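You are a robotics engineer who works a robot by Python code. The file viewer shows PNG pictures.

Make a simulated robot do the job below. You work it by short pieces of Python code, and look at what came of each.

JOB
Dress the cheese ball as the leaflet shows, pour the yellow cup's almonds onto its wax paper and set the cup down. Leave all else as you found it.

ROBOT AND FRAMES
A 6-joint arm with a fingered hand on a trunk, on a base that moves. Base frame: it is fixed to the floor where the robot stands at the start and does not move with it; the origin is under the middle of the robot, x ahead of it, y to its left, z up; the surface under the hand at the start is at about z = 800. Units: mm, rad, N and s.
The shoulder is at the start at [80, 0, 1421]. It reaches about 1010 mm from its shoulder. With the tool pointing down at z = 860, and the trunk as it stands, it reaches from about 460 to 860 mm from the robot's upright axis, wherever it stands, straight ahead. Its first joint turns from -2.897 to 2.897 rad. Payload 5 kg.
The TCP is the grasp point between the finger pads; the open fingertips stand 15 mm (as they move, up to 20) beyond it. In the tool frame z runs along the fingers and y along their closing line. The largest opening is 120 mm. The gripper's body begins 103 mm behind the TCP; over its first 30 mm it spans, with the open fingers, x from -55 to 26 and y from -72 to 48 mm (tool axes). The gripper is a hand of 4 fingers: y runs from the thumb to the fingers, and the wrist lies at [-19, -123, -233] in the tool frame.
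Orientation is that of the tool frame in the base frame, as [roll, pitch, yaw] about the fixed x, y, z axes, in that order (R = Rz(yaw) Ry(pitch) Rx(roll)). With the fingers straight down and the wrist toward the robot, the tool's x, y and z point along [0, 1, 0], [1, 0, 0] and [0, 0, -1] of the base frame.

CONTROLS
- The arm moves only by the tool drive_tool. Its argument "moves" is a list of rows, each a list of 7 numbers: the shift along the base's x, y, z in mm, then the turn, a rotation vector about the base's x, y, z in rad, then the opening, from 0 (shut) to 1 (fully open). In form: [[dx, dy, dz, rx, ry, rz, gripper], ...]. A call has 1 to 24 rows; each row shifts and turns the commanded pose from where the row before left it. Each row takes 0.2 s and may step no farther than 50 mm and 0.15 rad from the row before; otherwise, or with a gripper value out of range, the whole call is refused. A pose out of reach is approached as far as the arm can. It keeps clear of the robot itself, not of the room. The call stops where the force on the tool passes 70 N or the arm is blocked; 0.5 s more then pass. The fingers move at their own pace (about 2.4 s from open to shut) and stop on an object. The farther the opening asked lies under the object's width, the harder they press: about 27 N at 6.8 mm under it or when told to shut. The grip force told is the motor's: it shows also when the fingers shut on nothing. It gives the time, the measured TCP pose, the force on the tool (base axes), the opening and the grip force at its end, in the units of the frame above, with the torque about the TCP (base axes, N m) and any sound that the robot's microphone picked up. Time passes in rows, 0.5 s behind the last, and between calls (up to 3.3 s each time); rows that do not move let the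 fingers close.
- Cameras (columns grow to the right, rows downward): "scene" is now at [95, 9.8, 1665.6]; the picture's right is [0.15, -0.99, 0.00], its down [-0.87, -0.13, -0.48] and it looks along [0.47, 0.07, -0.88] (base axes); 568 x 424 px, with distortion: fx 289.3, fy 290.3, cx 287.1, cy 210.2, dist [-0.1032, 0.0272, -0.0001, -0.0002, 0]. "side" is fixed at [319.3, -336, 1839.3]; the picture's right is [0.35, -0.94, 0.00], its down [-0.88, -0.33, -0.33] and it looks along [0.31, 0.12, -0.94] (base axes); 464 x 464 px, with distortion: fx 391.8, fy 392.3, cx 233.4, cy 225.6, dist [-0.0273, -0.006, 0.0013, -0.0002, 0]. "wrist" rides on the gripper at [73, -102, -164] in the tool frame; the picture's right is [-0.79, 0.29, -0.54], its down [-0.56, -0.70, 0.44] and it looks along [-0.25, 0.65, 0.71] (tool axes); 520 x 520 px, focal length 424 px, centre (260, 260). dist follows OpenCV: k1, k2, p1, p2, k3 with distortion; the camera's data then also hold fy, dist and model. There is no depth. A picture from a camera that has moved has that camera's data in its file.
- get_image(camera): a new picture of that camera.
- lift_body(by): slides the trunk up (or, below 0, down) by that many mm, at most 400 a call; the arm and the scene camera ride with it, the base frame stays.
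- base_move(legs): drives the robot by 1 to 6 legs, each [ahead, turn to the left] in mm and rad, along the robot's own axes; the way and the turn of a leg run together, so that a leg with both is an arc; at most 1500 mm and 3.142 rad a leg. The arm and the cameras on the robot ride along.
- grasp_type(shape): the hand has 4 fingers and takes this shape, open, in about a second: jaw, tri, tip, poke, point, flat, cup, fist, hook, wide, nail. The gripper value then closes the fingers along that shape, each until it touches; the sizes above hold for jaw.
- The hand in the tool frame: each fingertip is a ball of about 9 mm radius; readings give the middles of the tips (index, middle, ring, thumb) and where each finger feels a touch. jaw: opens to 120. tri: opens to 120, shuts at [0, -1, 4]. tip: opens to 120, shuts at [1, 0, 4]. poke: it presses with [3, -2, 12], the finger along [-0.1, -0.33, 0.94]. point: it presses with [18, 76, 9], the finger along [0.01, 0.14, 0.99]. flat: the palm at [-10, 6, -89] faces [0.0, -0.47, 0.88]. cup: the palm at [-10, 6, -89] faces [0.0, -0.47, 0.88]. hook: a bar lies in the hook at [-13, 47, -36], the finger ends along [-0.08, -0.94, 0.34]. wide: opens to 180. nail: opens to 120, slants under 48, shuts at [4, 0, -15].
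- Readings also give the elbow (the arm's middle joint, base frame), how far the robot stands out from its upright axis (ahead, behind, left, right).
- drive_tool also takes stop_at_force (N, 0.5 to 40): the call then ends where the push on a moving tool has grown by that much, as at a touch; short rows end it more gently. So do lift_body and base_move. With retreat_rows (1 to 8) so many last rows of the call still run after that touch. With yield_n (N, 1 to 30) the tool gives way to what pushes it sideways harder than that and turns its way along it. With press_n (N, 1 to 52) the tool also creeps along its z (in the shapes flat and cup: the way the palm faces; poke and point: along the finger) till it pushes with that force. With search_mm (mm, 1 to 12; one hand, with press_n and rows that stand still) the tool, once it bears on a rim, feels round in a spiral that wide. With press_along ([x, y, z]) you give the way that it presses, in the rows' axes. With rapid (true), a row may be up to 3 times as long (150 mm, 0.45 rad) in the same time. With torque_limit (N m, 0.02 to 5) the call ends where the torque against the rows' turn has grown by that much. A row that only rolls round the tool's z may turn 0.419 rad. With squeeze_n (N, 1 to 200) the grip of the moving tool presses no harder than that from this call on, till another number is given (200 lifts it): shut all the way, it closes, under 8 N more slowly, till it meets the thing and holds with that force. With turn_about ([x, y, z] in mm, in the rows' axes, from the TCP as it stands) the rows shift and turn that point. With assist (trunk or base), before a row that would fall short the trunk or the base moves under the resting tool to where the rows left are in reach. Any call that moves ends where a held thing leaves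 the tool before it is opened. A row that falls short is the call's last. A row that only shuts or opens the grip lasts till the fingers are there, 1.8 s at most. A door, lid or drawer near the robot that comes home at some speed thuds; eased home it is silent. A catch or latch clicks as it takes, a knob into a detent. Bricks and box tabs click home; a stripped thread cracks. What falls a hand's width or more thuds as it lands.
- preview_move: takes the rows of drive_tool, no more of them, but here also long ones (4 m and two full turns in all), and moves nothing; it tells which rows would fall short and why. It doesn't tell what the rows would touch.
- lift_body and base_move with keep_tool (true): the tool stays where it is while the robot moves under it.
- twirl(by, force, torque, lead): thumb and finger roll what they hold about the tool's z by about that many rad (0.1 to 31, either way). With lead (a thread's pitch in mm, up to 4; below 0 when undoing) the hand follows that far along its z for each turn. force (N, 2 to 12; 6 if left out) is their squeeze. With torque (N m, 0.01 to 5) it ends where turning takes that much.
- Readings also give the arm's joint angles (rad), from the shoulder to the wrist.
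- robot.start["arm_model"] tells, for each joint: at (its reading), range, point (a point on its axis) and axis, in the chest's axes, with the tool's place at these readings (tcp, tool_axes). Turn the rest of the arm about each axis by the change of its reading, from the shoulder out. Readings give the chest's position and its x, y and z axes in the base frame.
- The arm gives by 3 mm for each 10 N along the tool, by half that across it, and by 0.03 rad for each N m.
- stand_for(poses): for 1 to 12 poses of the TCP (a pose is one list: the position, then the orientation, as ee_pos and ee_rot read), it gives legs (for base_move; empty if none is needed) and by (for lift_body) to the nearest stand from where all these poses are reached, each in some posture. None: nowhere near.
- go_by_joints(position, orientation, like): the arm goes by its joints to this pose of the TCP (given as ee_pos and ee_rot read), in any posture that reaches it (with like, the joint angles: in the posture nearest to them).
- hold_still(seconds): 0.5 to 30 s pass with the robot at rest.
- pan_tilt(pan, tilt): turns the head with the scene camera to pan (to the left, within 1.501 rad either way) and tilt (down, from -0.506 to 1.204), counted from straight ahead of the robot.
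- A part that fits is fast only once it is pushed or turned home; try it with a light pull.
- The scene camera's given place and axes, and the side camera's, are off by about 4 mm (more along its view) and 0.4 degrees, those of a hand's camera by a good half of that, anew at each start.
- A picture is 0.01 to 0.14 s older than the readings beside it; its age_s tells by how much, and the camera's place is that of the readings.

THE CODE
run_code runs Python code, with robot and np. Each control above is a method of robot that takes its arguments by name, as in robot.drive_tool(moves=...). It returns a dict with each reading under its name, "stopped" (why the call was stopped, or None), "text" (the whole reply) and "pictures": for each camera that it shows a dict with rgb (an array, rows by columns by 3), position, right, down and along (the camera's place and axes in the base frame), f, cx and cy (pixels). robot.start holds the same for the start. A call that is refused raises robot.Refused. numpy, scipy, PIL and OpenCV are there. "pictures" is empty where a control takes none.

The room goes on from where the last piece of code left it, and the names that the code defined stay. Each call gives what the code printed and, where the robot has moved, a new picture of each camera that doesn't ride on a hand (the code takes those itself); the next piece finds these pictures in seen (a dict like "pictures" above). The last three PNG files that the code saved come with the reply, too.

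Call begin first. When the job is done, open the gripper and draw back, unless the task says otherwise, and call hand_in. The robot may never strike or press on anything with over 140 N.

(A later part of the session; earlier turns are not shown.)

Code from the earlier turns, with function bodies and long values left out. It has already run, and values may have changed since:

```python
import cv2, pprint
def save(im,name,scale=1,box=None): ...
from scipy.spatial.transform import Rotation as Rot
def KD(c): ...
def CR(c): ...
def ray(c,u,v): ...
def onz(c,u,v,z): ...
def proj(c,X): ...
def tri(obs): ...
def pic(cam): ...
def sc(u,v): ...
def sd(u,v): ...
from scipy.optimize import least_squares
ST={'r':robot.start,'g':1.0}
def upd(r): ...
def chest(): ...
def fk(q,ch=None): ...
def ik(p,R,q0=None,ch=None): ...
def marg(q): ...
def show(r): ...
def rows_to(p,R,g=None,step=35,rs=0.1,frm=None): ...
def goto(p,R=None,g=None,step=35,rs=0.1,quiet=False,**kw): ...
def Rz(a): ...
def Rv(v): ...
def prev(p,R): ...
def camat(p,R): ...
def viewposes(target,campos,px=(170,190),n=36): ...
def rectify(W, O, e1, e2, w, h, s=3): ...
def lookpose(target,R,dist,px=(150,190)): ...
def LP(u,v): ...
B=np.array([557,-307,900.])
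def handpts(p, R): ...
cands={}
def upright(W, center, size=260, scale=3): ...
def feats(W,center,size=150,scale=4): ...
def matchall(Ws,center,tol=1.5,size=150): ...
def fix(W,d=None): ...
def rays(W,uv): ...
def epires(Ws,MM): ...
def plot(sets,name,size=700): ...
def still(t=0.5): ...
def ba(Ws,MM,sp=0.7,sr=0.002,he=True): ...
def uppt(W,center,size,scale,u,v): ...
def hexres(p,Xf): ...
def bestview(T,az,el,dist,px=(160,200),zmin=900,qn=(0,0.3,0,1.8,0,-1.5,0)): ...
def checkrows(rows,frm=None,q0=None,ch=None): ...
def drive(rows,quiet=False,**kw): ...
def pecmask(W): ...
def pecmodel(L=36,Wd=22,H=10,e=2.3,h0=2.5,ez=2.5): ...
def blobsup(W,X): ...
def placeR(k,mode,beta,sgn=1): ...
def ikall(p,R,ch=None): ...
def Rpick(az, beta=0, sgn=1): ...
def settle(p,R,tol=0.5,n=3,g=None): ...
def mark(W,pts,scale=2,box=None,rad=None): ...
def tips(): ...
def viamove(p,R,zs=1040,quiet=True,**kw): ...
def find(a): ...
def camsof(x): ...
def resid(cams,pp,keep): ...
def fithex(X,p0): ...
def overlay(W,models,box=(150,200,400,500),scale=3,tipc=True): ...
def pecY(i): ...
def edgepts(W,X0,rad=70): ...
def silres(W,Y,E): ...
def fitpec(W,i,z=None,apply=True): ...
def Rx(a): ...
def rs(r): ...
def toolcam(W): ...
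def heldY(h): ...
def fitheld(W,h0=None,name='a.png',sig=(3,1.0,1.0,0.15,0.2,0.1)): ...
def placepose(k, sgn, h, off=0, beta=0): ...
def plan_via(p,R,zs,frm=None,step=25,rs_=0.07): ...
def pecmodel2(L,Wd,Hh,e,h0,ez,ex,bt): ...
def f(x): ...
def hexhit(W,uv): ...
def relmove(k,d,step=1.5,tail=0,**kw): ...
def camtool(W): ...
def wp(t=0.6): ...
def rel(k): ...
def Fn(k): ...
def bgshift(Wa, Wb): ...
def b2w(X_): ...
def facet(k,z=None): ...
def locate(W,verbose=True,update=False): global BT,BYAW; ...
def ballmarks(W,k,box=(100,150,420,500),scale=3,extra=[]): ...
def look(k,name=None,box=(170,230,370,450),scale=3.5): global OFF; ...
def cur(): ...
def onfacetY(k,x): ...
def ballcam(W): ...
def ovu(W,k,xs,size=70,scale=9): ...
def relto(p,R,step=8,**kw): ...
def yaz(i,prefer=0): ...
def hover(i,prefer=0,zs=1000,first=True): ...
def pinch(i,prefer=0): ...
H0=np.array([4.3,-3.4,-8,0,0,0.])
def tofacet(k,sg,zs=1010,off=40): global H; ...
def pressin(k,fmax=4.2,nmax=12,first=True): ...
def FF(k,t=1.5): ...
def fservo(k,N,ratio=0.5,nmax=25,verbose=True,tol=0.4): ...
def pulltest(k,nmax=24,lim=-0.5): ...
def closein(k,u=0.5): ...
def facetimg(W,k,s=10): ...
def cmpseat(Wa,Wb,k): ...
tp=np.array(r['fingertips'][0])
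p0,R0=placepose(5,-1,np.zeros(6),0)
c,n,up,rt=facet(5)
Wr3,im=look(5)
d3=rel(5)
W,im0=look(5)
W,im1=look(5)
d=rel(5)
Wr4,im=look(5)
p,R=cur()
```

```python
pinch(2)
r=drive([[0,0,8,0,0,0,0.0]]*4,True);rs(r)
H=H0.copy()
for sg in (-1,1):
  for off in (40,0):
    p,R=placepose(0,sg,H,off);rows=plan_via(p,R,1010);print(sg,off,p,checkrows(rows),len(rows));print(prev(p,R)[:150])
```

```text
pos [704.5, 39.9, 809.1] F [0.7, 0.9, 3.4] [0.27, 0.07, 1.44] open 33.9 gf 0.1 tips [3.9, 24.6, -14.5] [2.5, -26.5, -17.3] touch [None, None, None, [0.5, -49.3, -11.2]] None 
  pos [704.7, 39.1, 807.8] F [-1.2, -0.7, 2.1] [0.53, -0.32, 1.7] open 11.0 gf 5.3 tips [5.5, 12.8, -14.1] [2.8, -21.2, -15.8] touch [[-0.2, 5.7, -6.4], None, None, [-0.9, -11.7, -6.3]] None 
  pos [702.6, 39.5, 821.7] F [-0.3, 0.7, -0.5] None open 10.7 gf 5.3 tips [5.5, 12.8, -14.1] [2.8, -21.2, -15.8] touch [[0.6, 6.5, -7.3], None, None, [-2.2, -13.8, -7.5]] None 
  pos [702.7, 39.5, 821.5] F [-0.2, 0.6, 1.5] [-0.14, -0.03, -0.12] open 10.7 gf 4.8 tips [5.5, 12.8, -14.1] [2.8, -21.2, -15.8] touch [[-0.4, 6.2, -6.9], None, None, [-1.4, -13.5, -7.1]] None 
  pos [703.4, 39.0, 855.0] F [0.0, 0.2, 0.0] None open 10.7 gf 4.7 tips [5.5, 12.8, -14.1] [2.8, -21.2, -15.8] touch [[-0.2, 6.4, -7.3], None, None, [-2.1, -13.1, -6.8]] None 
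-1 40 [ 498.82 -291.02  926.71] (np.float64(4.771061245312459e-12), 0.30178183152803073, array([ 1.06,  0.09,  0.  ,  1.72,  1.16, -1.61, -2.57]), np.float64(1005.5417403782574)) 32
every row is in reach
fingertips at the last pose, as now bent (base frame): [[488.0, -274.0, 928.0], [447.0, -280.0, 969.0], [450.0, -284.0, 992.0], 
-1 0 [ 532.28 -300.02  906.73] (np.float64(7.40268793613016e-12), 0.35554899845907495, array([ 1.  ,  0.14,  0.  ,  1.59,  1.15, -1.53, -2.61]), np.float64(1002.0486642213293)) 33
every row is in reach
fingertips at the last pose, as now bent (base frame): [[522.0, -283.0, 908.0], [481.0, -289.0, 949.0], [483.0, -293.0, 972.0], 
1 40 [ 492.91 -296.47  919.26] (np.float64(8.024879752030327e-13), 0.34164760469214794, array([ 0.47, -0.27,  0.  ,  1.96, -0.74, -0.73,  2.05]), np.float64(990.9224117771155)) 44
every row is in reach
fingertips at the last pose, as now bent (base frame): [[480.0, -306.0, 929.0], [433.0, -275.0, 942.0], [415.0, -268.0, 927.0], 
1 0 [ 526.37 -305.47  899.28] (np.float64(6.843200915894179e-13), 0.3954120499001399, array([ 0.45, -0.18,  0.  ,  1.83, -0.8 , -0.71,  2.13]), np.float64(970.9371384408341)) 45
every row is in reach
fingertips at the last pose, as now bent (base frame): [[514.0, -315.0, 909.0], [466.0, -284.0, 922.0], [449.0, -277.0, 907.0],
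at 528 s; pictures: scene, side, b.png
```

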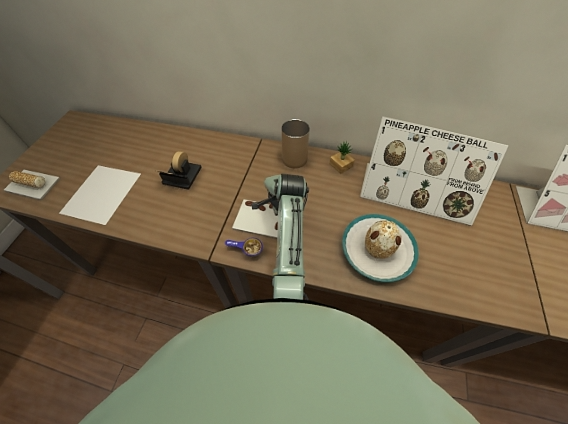

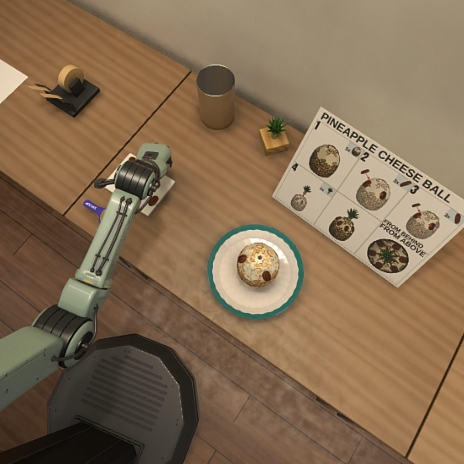

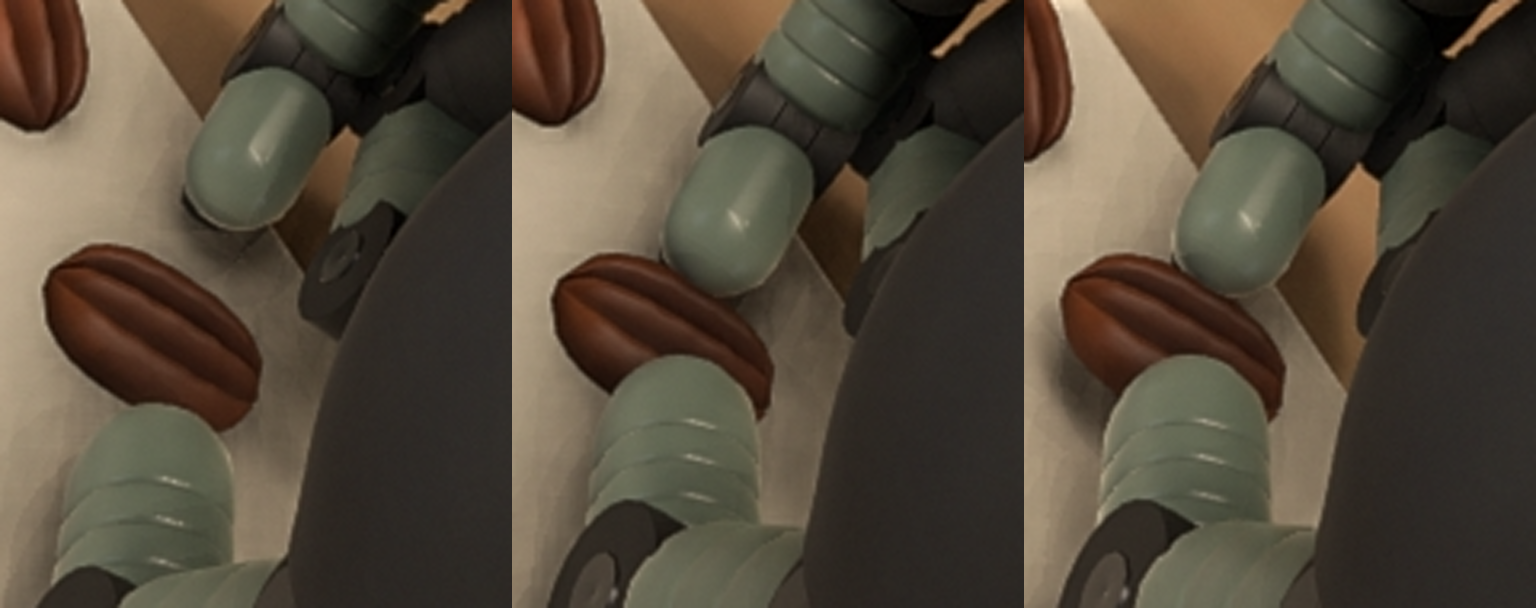

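```python
def prevvia(p,R,zs):
    p0,R0=cur();z=max(zs,p0[2],p[2]);g=ST['g']
    rows=[[0,0,float(z-p0[2]),0,0,0,g],[float(p[0]-p0[0]),float(p[1]-p0[1]),0,*map(float,Rot.from_matrix(R@R0.T).as_rotvec()),g],[0,0,float(p[2]-z),0,0,0,g]]
    return robot.preview_move(moves=rows)['text'].split('\n')[0]
p,R=placepose(0,1,H,36);t=prevvia(p,R,1000);print(t)
SG=1 if t.startswith('every') else -1
h=tofacet(0,SG,zs=1000,off=36)
```

```text
every row is in reach
  pos [494.6, -296.2, 916.6] F [-0.1, 0.7, 0.3] None open 9.9 gf 5.1 tips [5.3, 11.9, -13.7] [2.8, -21.2, -15.8] touch [[-1.6, 5.5, -6.4], None, None, [-1.9, -13.2, -6.4]] None 
locate 216 ball [ 8.06 -2.7  -0.14] yaw -1.27 res 0.14
rel [ 0.11 -2.04 38.02] F(rt,up,n) [ 0.02 -0.05 -0.06] open 9.9 touch [[-0.8, 6.3, -7.0], None, None, [-2.4, -13.3, -5.6]]
held [12.6  -3.18 -6.5 ] [ 31.75 -22.58   5.05] n 168 sd 10.72
at 538 s; pictures: scene, side, b.png, a.png
```

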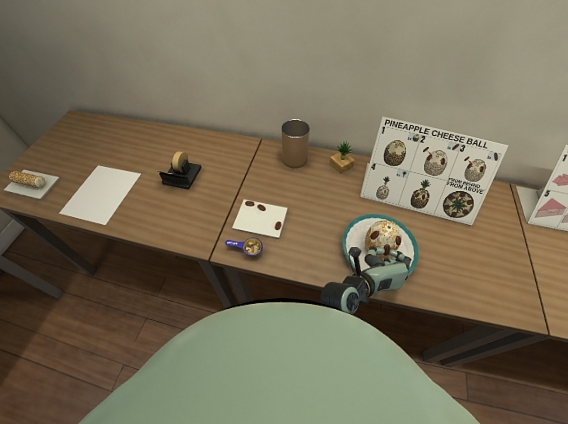

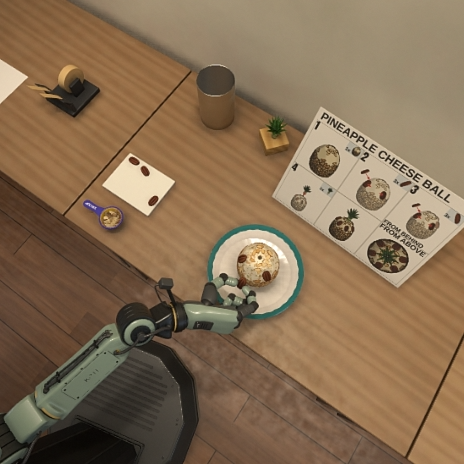

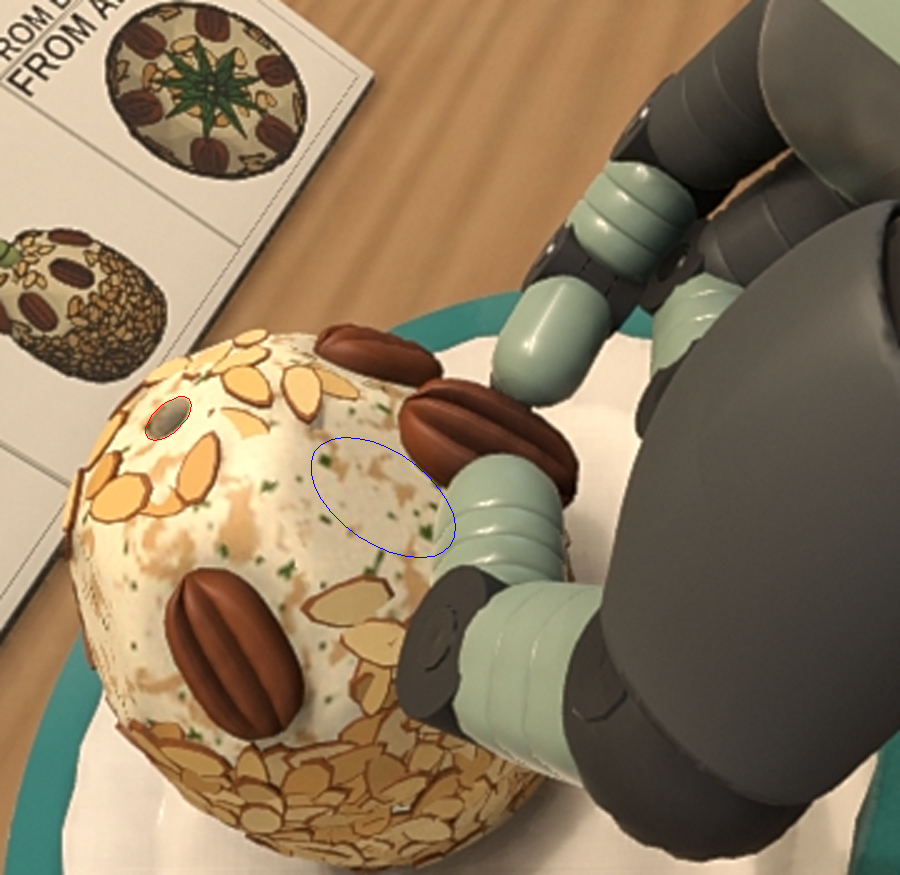

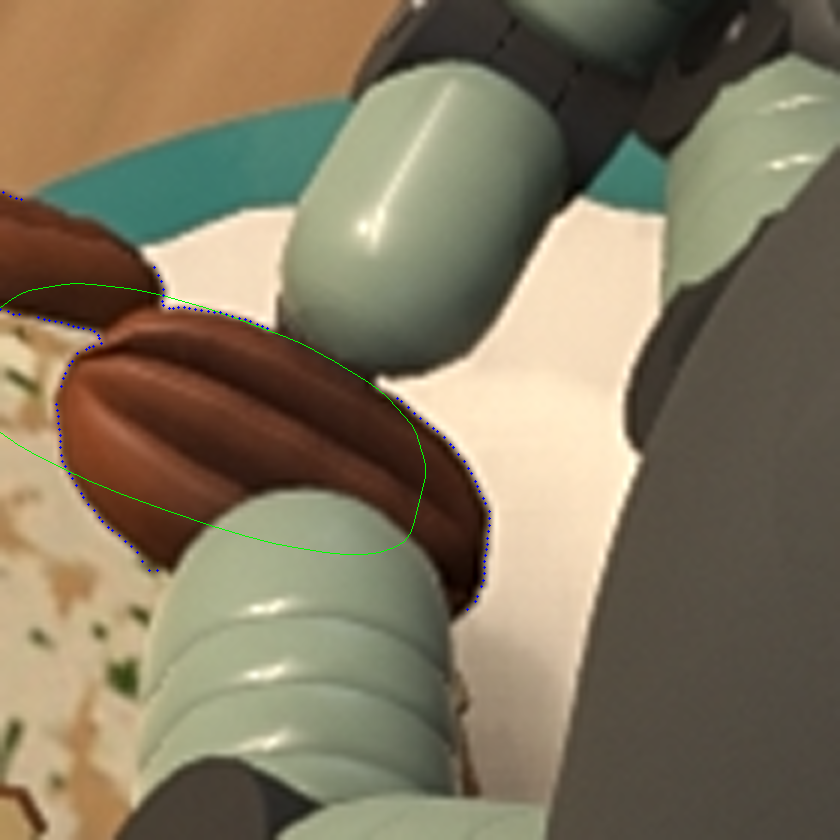

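```python
def fitheld(W,h0=None,name='a.png',sig=(3,1.0,1.0,0.15,0.2,0.1)):
    T=toolcam(W);f_=np.array(ST['r']['fingertips']);mid=(f_[0]+f_[3])/2
    if h0 is None: h0=np.array([mid[0],mid[1],mid[2]+7.3,0,-0.08,0])
    E=edgepts(T,h0[:3])
    a=np.asarray(W['rgb'],float);fin=((a[...,0]-a[...,1])<8).astype(np.uint8);fin=cv2.dilate(fin,np.ones((5,5),np.uint8))
    E=np.array([e for e in E if not fin[int(e[1]),int(e[0])]]);E0=E;h=h0
    for tol in (6,2.5,1.5):
        E=E0[np.abs(silres(T,heldY(h),E0))<tol]
        h=least_squares(lambda h:np.r_[(silres(T,heldY(h),E)-0.2)/0.5*0.4,(h-h0)/np.array(sig)],h,loss='soft_l1').x
    print('held',h[:3],np.degrees(h[3:]),'n',len(E),'sd',np.round(np.std(silres(T,heldY(h),E)),2))
    box=(210,270,350,410);im=overlay(T,[heldY(h)],box,6,False)
    for e in E: cv2.circle(im,tuple(np.round((e-box[:2]+0.5)*6-0.5).astype(int)),1,(0,0,255),-1)
    if name: save(im,name)
    return h
h=fitheld(fix(ST['W']),name='b.png')
H=np.r_[h[:2],-7.5,0,0,0]
im0=closein(0,u=0.8)
F=fservo(0,6,ratio=0.55,verbose=False);print(F)
W,im1=look(0)
save(np.hstack([im0,im1]),'a.png')
```

```text
held [ 4.82 -4.65 -7.4 ] [ 0.07 -4.1  -2.43] n 98 sd 0.36
locate 99 ball [ 7.99 -2.63  0.97] yaw -1.37 res 0.19
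rel [-0.45  0.39  9.5 ] F(rt,up,n) [ 0.25 -0.1  -0.13] open 9.9 touch [[-0.3, 6.2, -6.4], None, None, [-2.1, -13.4, -5.3]]
locate 80 ball [ 8.68 -2.92  0.63] yaw -1.3 res 0.22
rel [1.05 1.08 2.99] F(rt,up,n) [-0.27 -0.09  0.1 ] open 10.6 touch [[-1.2, 6.3, -6.3], None, None, [-2.1, -12.6, -6.7]]
locate 96 ball [ 8.17 -2.02  0.01] yaw -1.28 res 0.25
rel [0.01 0.96 3.39] F(rt,up,n) [-0.14  0.2  -0.11] open 10.6 touch [[-0.6, 5.3, -7.6], None, None, [-2.7, -12.2, -6.8]]
locate 83 ball [ 8.03 -1.81 -0.3 ] yaw -1.27 res 0.23
rel [-0.35  0.79  0.09] F(rt,up,n) [ 0.26 -0.53  0.42] open 10.7 touch [[0.2, 7.0, -7.2], None, None, [-2.0, -11.9, -6.9]]
[-0.98  2.37  6.94]
locate 94 ball [ 9.47 -3.54  1.38] yaw -1.25 res 0.27
rel [-0.18 -1.2  -0.86] F(rt,up,n) [-0.57  2.99  6.68] open 11.1 touch [[0.2, 5.9, -6.7], None, None, [-1.9, -11.7, -7.5]]
at 554 s; pictures: scene, side, b.png, a.png
```

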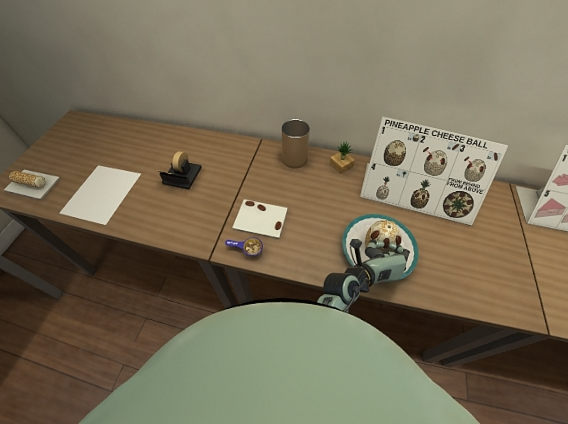

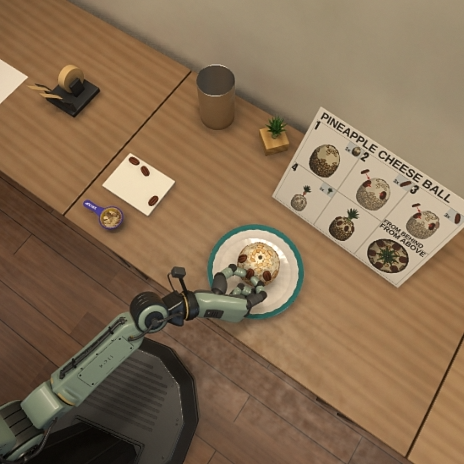

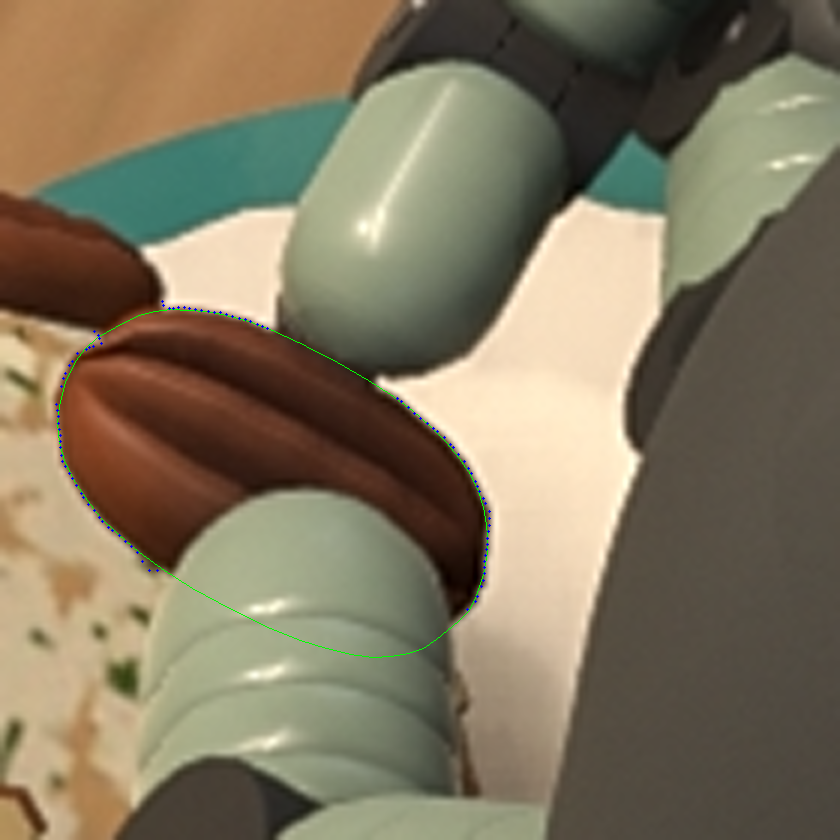

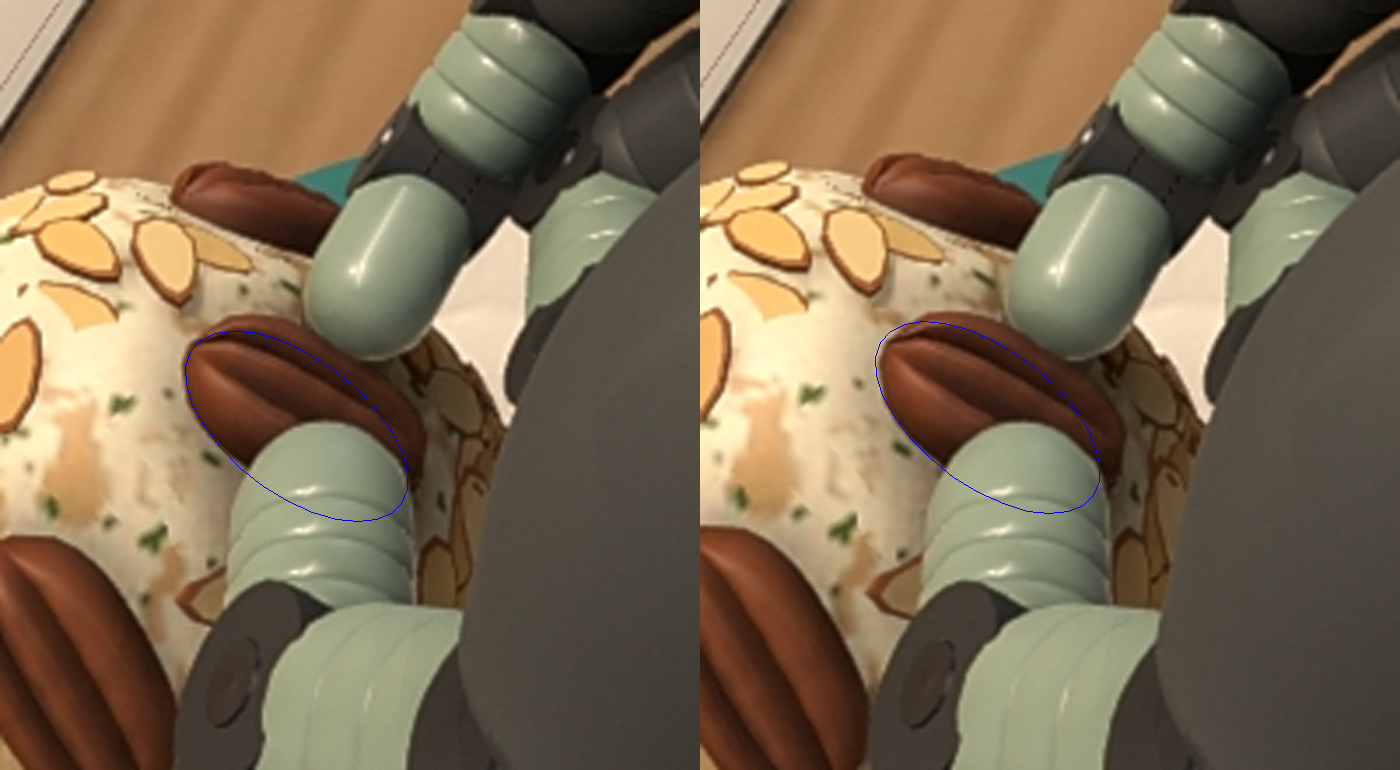

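```python
Wp1=W
r=drive([[0,0,0,0,0,0,0.0]]*2,True,squeeze_n=9);rs(r)
F=fservo(0,13,ratio=0.62,nmax=22)
Wp2,im1=look(0)
save(cmpseat(Wp1,Wp2,0),'a.png',0.8)
```

```text
pos [528.1, -306.5, 897.2] F [-3.8, 1.6, 4.8] [-3.7, 1.96, 5.31] open 11.1 gf 8.7 tips [4.5, 12.0, -14.2] [2.3, -19.9, -16.6] touch [[0.3, 6.7, -7.4], None, None, [-0.3, -12.3, -8.2]] None 
0 [-0.07 -0.42 -0.45] [-0.5   2.26  5.85] 11.1  []
1 [-0.08 -0.5  -0.15] [1.17 3.58 6.62] 11.2  []
2 [ 0.17 -0.32 -0.45] [1.13 3.38 6.47] 11.2  []
3 [ 0.17 -0.34 -0.45] [1.48 5.62 6.32] 11.5  []
4 [ 0.2   0.17 -0.45] [0.05 4.67 7.48] 11.6  []
5 [ 0.01 -0.2  -0.45] [0.03 4.2  8.  ] 11.7  []
6 [ 0.   -0.37 -0.45] [-0.31  5.35  8.94] 11.8  []
7 [-0.05 -0.25 -0.45] [-0.25  6.08  9.41] 11.8  []
8 [-0.04 -0.15 -0.45] [ 0.26  5.43 10.15] 11.9  []
9 [ 0.04 -0.39 -0.45] [-0.01  6.33 11.51] 12.3  []
10 [-0.   -0.38 -0.45] [ 0.23  7.69 12.65] 12.4  []
locate 95 ball [ 9.45 -3.56  0.42] yaw -1.5 res 0.25
rel [-0.11 -1.52 -1.9 ] F(rt,up,n) [ 0.25  8.28 12.65] open 12.4 touch [[0.7, 6.7, -7.6], None, None, [1.2, -13.1, -9.7]]
at 565 s; pictures: scene, side, a.png
```

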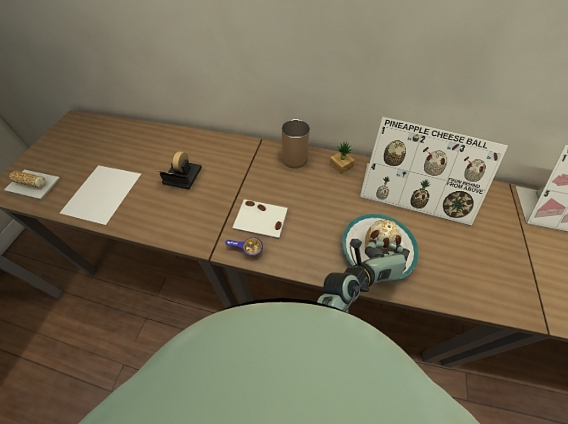

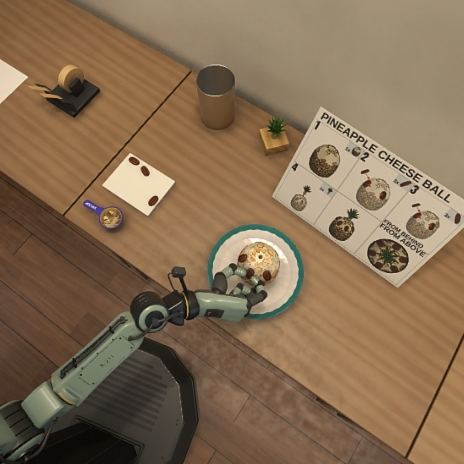

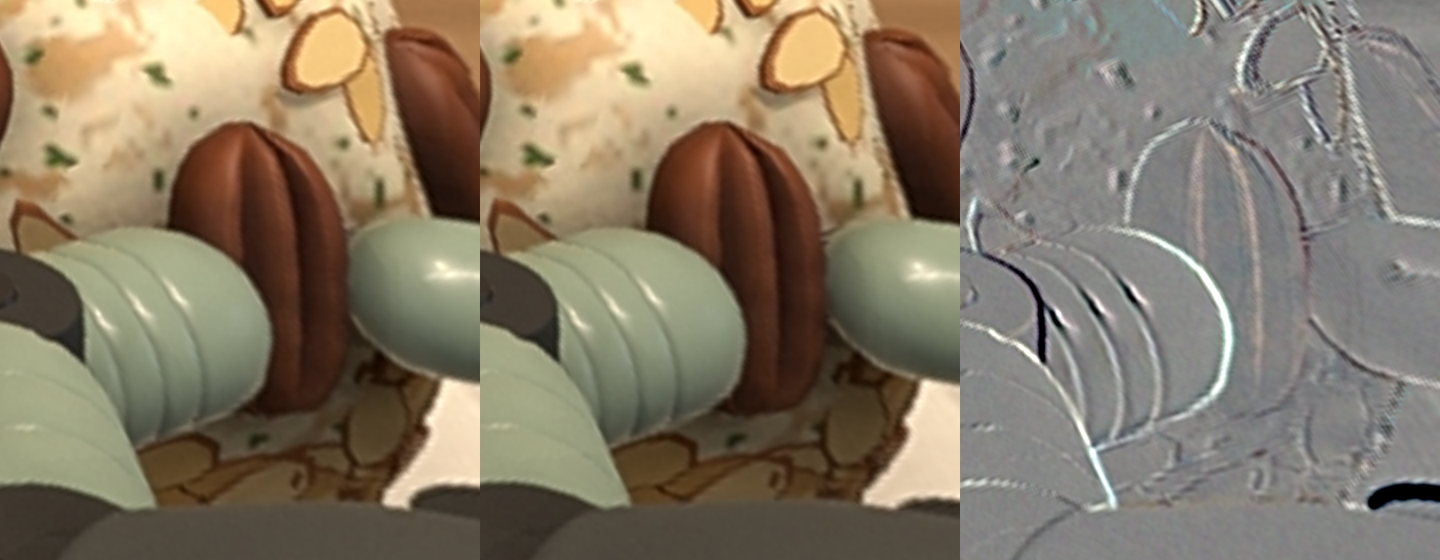

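```python
F=FF(0,0.5)
for i in range(20):
    if F[2]<3.5: break
    r=relmove(0,[float(np.clip(0.12*F[0],-0.2,0.2)),float(np.clip(0.2*(F[1]-0.55*(F[2]-3)),-0.2,0.6)),0.5],step=1);F=FF(0,0.5);print('ease',F)
r=drive([[0,0,0,0,0,0,0.0]]*2,True,squeeze_n=2.5);rs(r)
F=FF(0,0.5);z=0
for i in range(26):
    r=relmove(0,[float(np.clip(0.1*F[0],-0.15,0.15)),float(np.clip(0.1*F[1],-0.2,0.2)),0.2],step=1);F=FF(0,1.5);print(i,F,ST['r']['opening'])
    if F[2]<-0.5 or r['stopped']: break
    z=z+1 if np.abs(F).max()<0.3 else 0
    if z>=7: break
Wp3,im1=look(0)
save(cmpseat(Wp1,Wp3,0),'a.png',0.8)
```

```text
ease [ 0.2   7.41 12.25]
ease [ 0.14  5.84 10.07]
ease [0.07 4.35 7.92]
ease [-2.27  3.84  6.14]
ease [-0.99  3.05  6.46]
ease [-1.13  2.62  6.71]
ease [-1.38  4.08  5.3 ]
ease [-0.89  2.46  4.7 ]
ease [-0.13  2.06  1.99]
  pos [529.0, -308.4, 897.2] F [-1.5, -0.2, 3.4] [-0.69, 0.28, 2.47] open 11.1 gf 2.6 tips [5.1, 12.9, -14.6] [1.7, -20.3, -16.5] touch [[-0.2, 5.7, -7.4], None, None, [1.2, -13.1, -9.2]] None 
0 [-0.34  1.9   2.16] 11.1
1 [-0.08  2.09  2.36] 11.1
2 [-0.31  2.08  2.3 ] 11.1
3 [-0.1   2.17  1.87] 11.1
4 [ 0.09 -0.39  2.19] 10.8
5 [-0.02  0.09  0.58] 10.5
6 [-0.3   0.35  0.7 ] 10.5
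7 [-0.36  0.16  0.75] 10.5
8 [0.16 0.17 0.  ] 10.5
9 [ 0.02  0.31 -0.08] 10.5
10 [-0.06 -0.16  0.07] 10.5
11 [-0.17  0.04 -0.08] 10.5
12 [ 0.09 -0.17  0.13] 10.5
13 [ 0.1   0.14 -0.04] 10.5
14 [ 0.03 -0.02  0.23] 10.5
15 [-0.04  0.08  0.25] 10.5
16 [-0.03 -0.12 -0.06] 10.5
locate 94 ball [ 9.99 -2.93  0.29] yaw -1.45 res 0.2
rel [-0.16 -2.17  1.64] F(rt,up,n) [ 0.12 -0.31  0.28] open 10.5 touch [[0.3, 5.6, -7.0], None, None, [-1.0, -12.8, -7.8]]
at 607 s; pictures: scene, side, a.png
```

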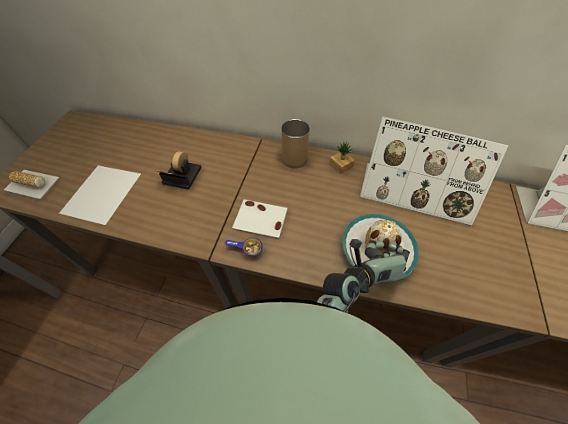

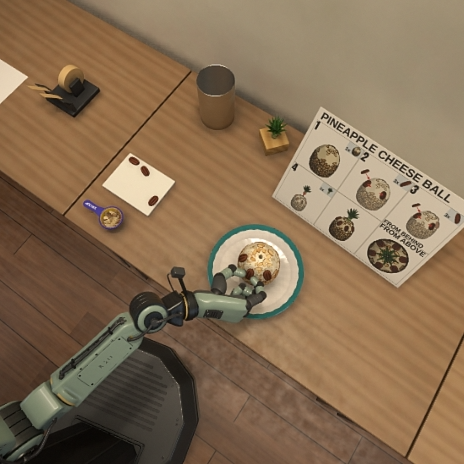

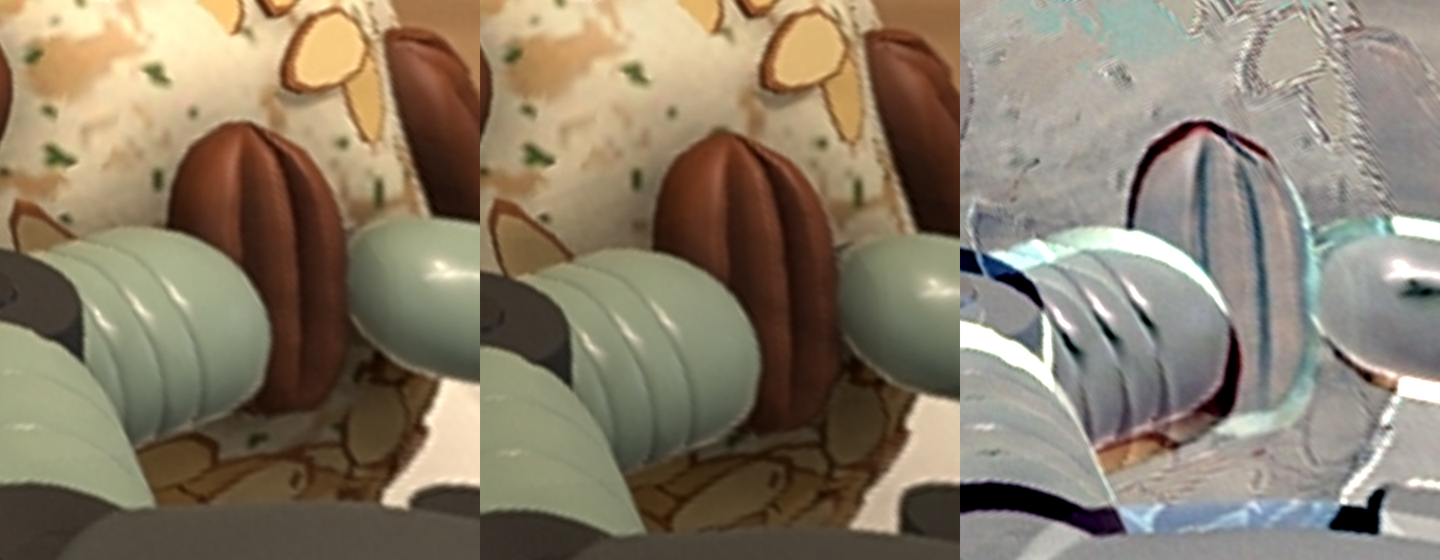

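```python
r=drive([[0,0,0,0,0,0,0.0]]*2,True,squeeze_n=5);rs(r)
relmove(0,[0,0,12],step=2);W,im=look(0)
h=fitheld(W,name='b.png');H=np.r_[h[:2],-7.6,0,0,0]
im0=closein(0,u=1.3)
def finish(k,N=6,ratio=0.4):
    F=fservo(k,N,ratio=ratio,verbose=False);print(F)
    still(1.5)
    W,im1=look(k)
    r=drive([[0,0,0,0,0,0,0.2]],True)
    W,im2=look(k)
    relmove(k,[0,0,10],step=2);relmove(k,[0,0,28],step=7)
    W,im3=look(k)
    save(np.hstack([im1,im3]),'a.png')
finish(0)
```

```text
pos [526.4, -305.4, 898.9] F [0.4, 0.3, -0.2] [-0.26, 0.49, 0.0] open 8.9 gf 4.9 tips [4.8, 12.7, -13.6] [2.7, -20.1, -15.4] touch [[0.4, 6.6, -6.5], None, None, [-0.8, -13.7, -7.0]] None 
locate 113 ball [11.23 -2.71 -0.24] yaw -1.51 res 0.19
rel [ 0.13 -2.32 13.33] F(rt,up,n) [-0.18  0.27  0.17] open 9.0 touch [[-0.1, 5.3, -6.7], None, None, [-1.1, -13.4, -7.2]]
held [ 5.52 -3.57 -7.22] [-23.3  -14.85  -1.02] n 71 sd 0.57
locate 89 ball [11.13 -2.86 -1.02] yaw -1.4 res 0.2
rel [-0.08  1.53  9.23] F(rt,up,n) [-0.06  0.05  0.23] open 9.0 touch [[-0.2, 5.8, -7.5], None, None, [-1.5, -13.2, -6.6]]
locate 91 ball [ 9.83 -3.59 -0.71] yaw -1.37 res 0.21
rel [-0.16  1.06  3.54] F(rt,up,n) [-0.47 -0.19  0.04] open 9.0 touch [[-0.8, 5.9, -7.2], None, None, [-1.1, -14.0, -6.5]]
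locate 79 ball [11.13 -3.8  -0.95] yaw -1.34 res 0.23
rel [-0.19  1.53  1.59] F(rt,up,n) [0.14 0.05 0.41] open 9.0 touch [[0.5, 5.9, -7.1], None, None, [-0.8, -13.1, -6.5]]
[-0.74  2.04  5.7 ]
locate 90 ball [10.42 -5.44 -0.29] yaw -1.43 res 0.22
rel [-0.16  0.67 -0.85] F(rt,up,n) [-0.64  2.68  5.44] open 10.8 touch [[-0.7, 5.7, -8.0], None, None, [1.1, -13.1, -8.4]]
locate 153 ball [10.33 -5.27 -0.18] yaw -1.44 res 0.18
rel [-0.08  0.68 -0.81] F(rt,up,n) [-0.25 -0.02 -0.09] open 24.2 touch None
locate 212 ball [12.06 -4.03  0.78] yaw -1.39 res 0.13
rel [-0.26  0.51 33.82] F(rt,up,n) [-0.1   0.45  0.24] open 24.3 touch None
at 634 s; pictures: scene, side, b.png, a.png
```

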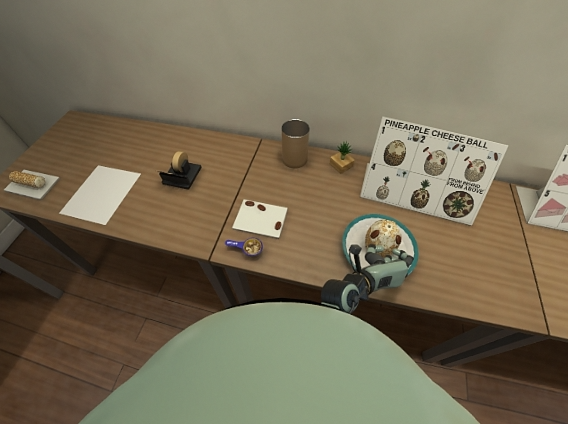

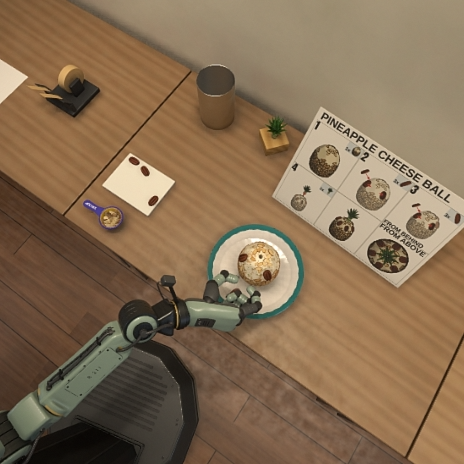

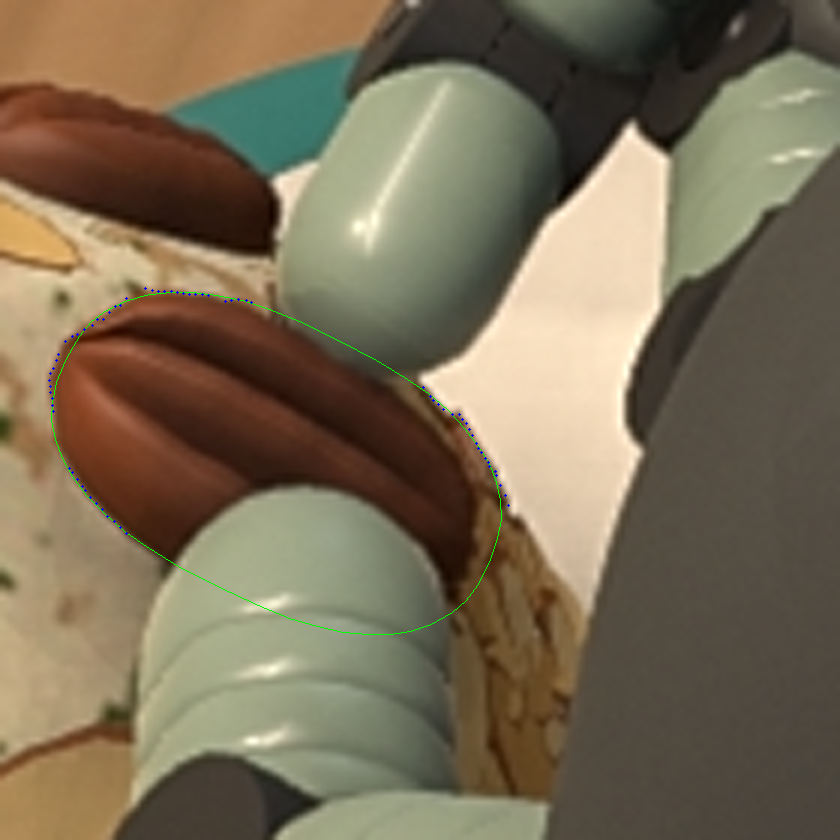

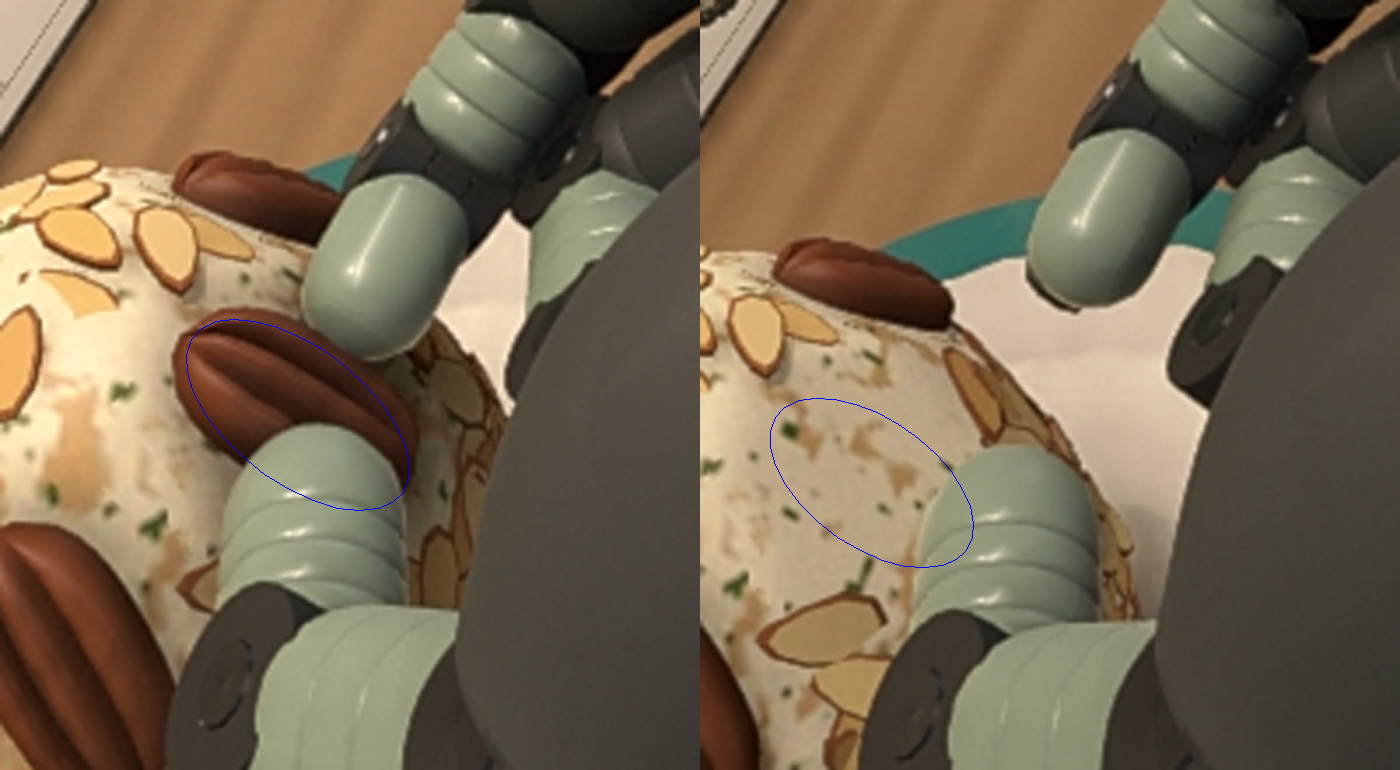

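```python
print(ST['r']['text'][:600])
save(ST['W'],'b.png',2)
_,p,R,q,_,_=cands[(180,60)]
viamove(p,R,zs=1010)
W=fix(wp());locate(W,update=True);save(W,'a.png',2)
save(pic('side'),'c.png',6,(195,215,315,330))
```

```text
clock: 633.9
ee_pos: [501.7, -297.4, 916.3]
ee_rot: [3.141, -1.055, -0.257]
ft_force: [0.0, -0.3, -0.4]
mean force: [0.04, 0.09, 0.51]
moment: [0.03, 0.02, -0.01]
opening: 24.3
grip_force: 0.1
shape: nail
fingertips: [[4.5, 20.9, -13.2], [-11.1, -4.5, -55.9], [-33.6, -7.8, -66.1], [2.9, -22.2, -16.4]]
joint angles: [0.468, -0.253, 0.0, 1.936, -0.742, -0.714, 2.061]
elbow: [22.6, 29.8, 1015.0]
trunk travel left (down, up): [-698.0, 142.0]
robot x, y, heading: [3.3, -1.0, -0.001]
stands out: [513.0, 296.0, 338.0, 361.0]
chest position: [0.1, 1.3, 1419.1]
chest axes: [[1.0, 0.0, 0.0], [0.0, 1.0, 
locate 370 ball [10.73 -3.6  -1.12] yaw -1.31 res 0.11
at 644 s; pictures: scene, side, b.png, a.png, c.png
```

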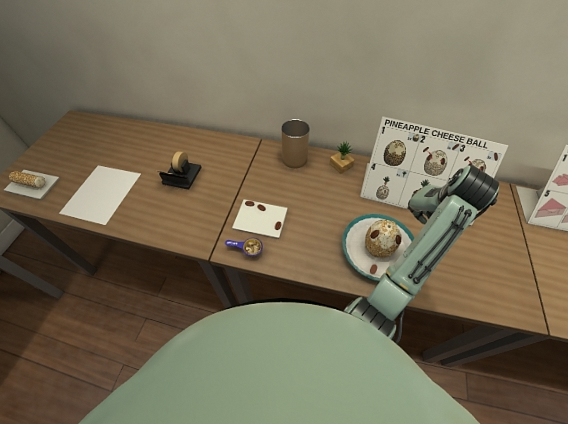

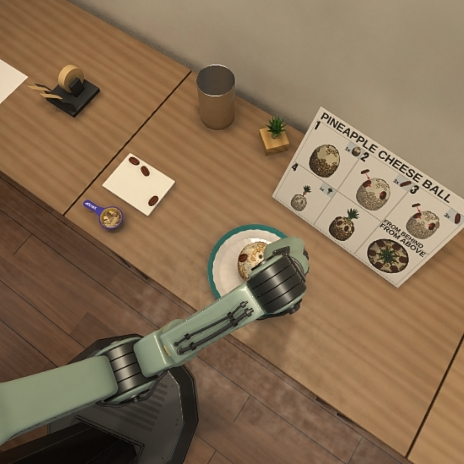

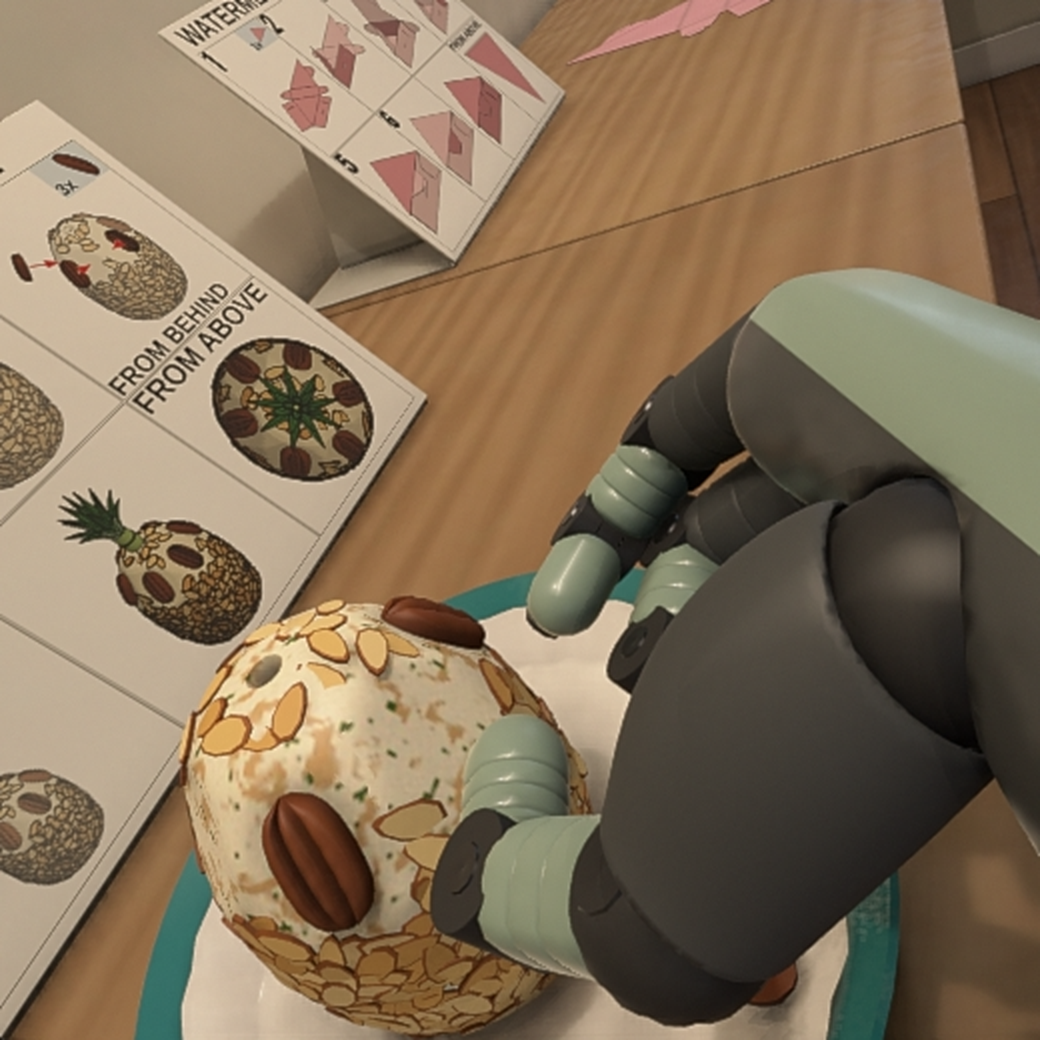

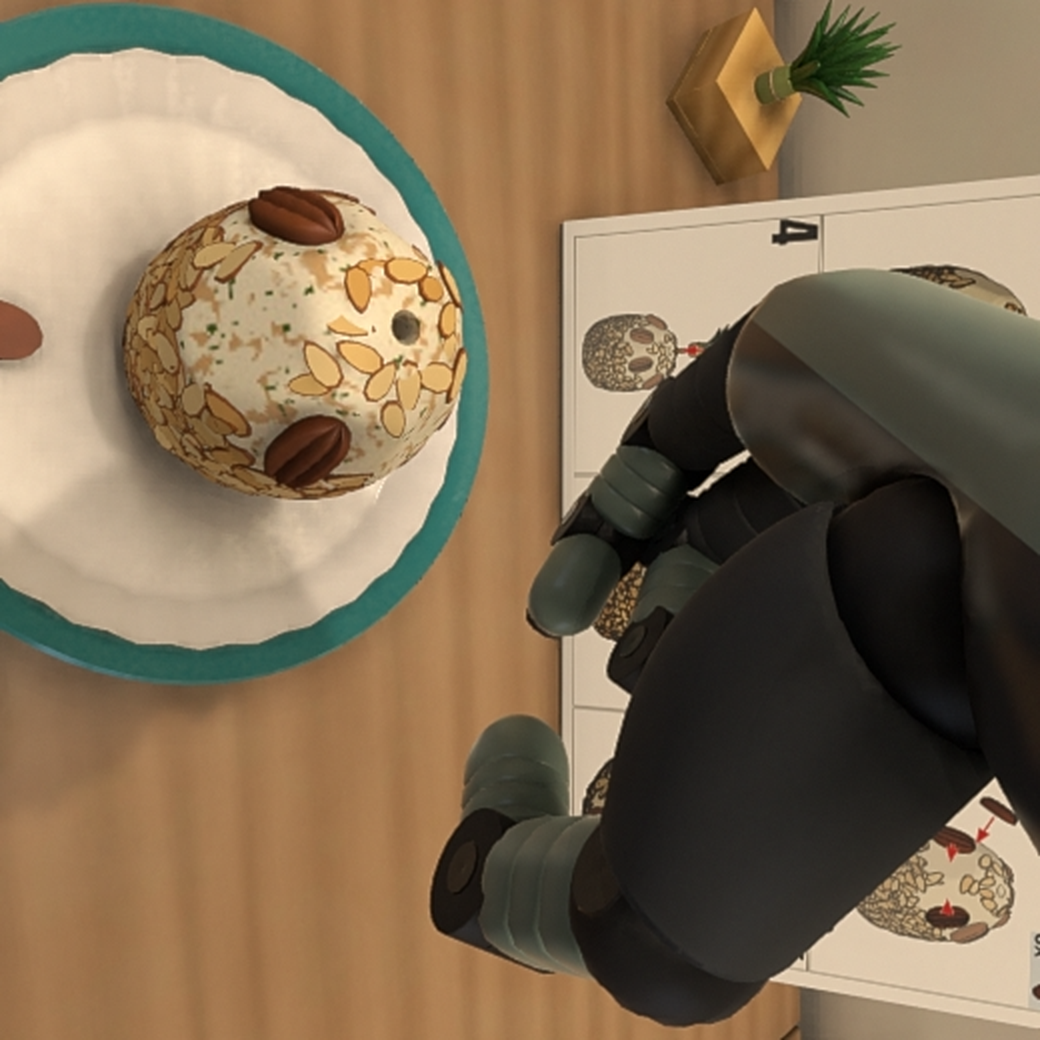

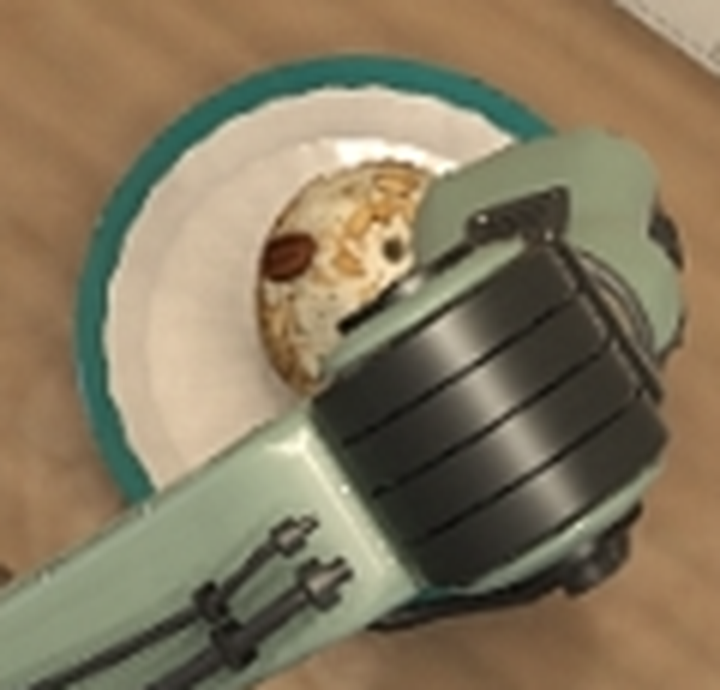

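```python
T=np.array([470,-290,818.])
FW=[]
for az,el in [(180,65),(120,35),(235,40)]:
    b=bestview(T,az,el,300,px=(150,230),zmin=870,qn=(0.6,0.3,0,1.8,0,-1.5,0))
    if not b: print(az,el,None);continue
    Hp=handpts(b[1],b[2]);print(az,el,b[1],b[3],np.linalg.norm(Hp-B,axis=1).min(),prevvia(b[1],b[2],1010))
    FW.append(b)
```

```text
180 65 [ 361.42 -315.17  885.46] [ 1.12  0.1   0.    1.9   0.41 -1.78 -0.01] 169.24521581171513 would fall short: row 2 (row 2: joint 5 at its end (1 is at the shoulder); short by 74.0 mm and 0.698 rad; another posture of the arm reaches the last pose; with assist the robot looks for a place from which the rows are in reach)
120 35 [ 379.19 -264.15  907.77] [ 0.42 -0.33  0.    2.23 -0.56 -1.12 -0.07] 129.43909047649342 would fall short: row 3 (row 3: the arm would meet the robot's body; short by 55.0 mm and 0.0 rad; the last pose is in reach with the trunk moved by -100.0 mm; with assist the robot looks for a place from which the rows are in reach)
235 40 None
at 644 s; pictures: scene, side
```

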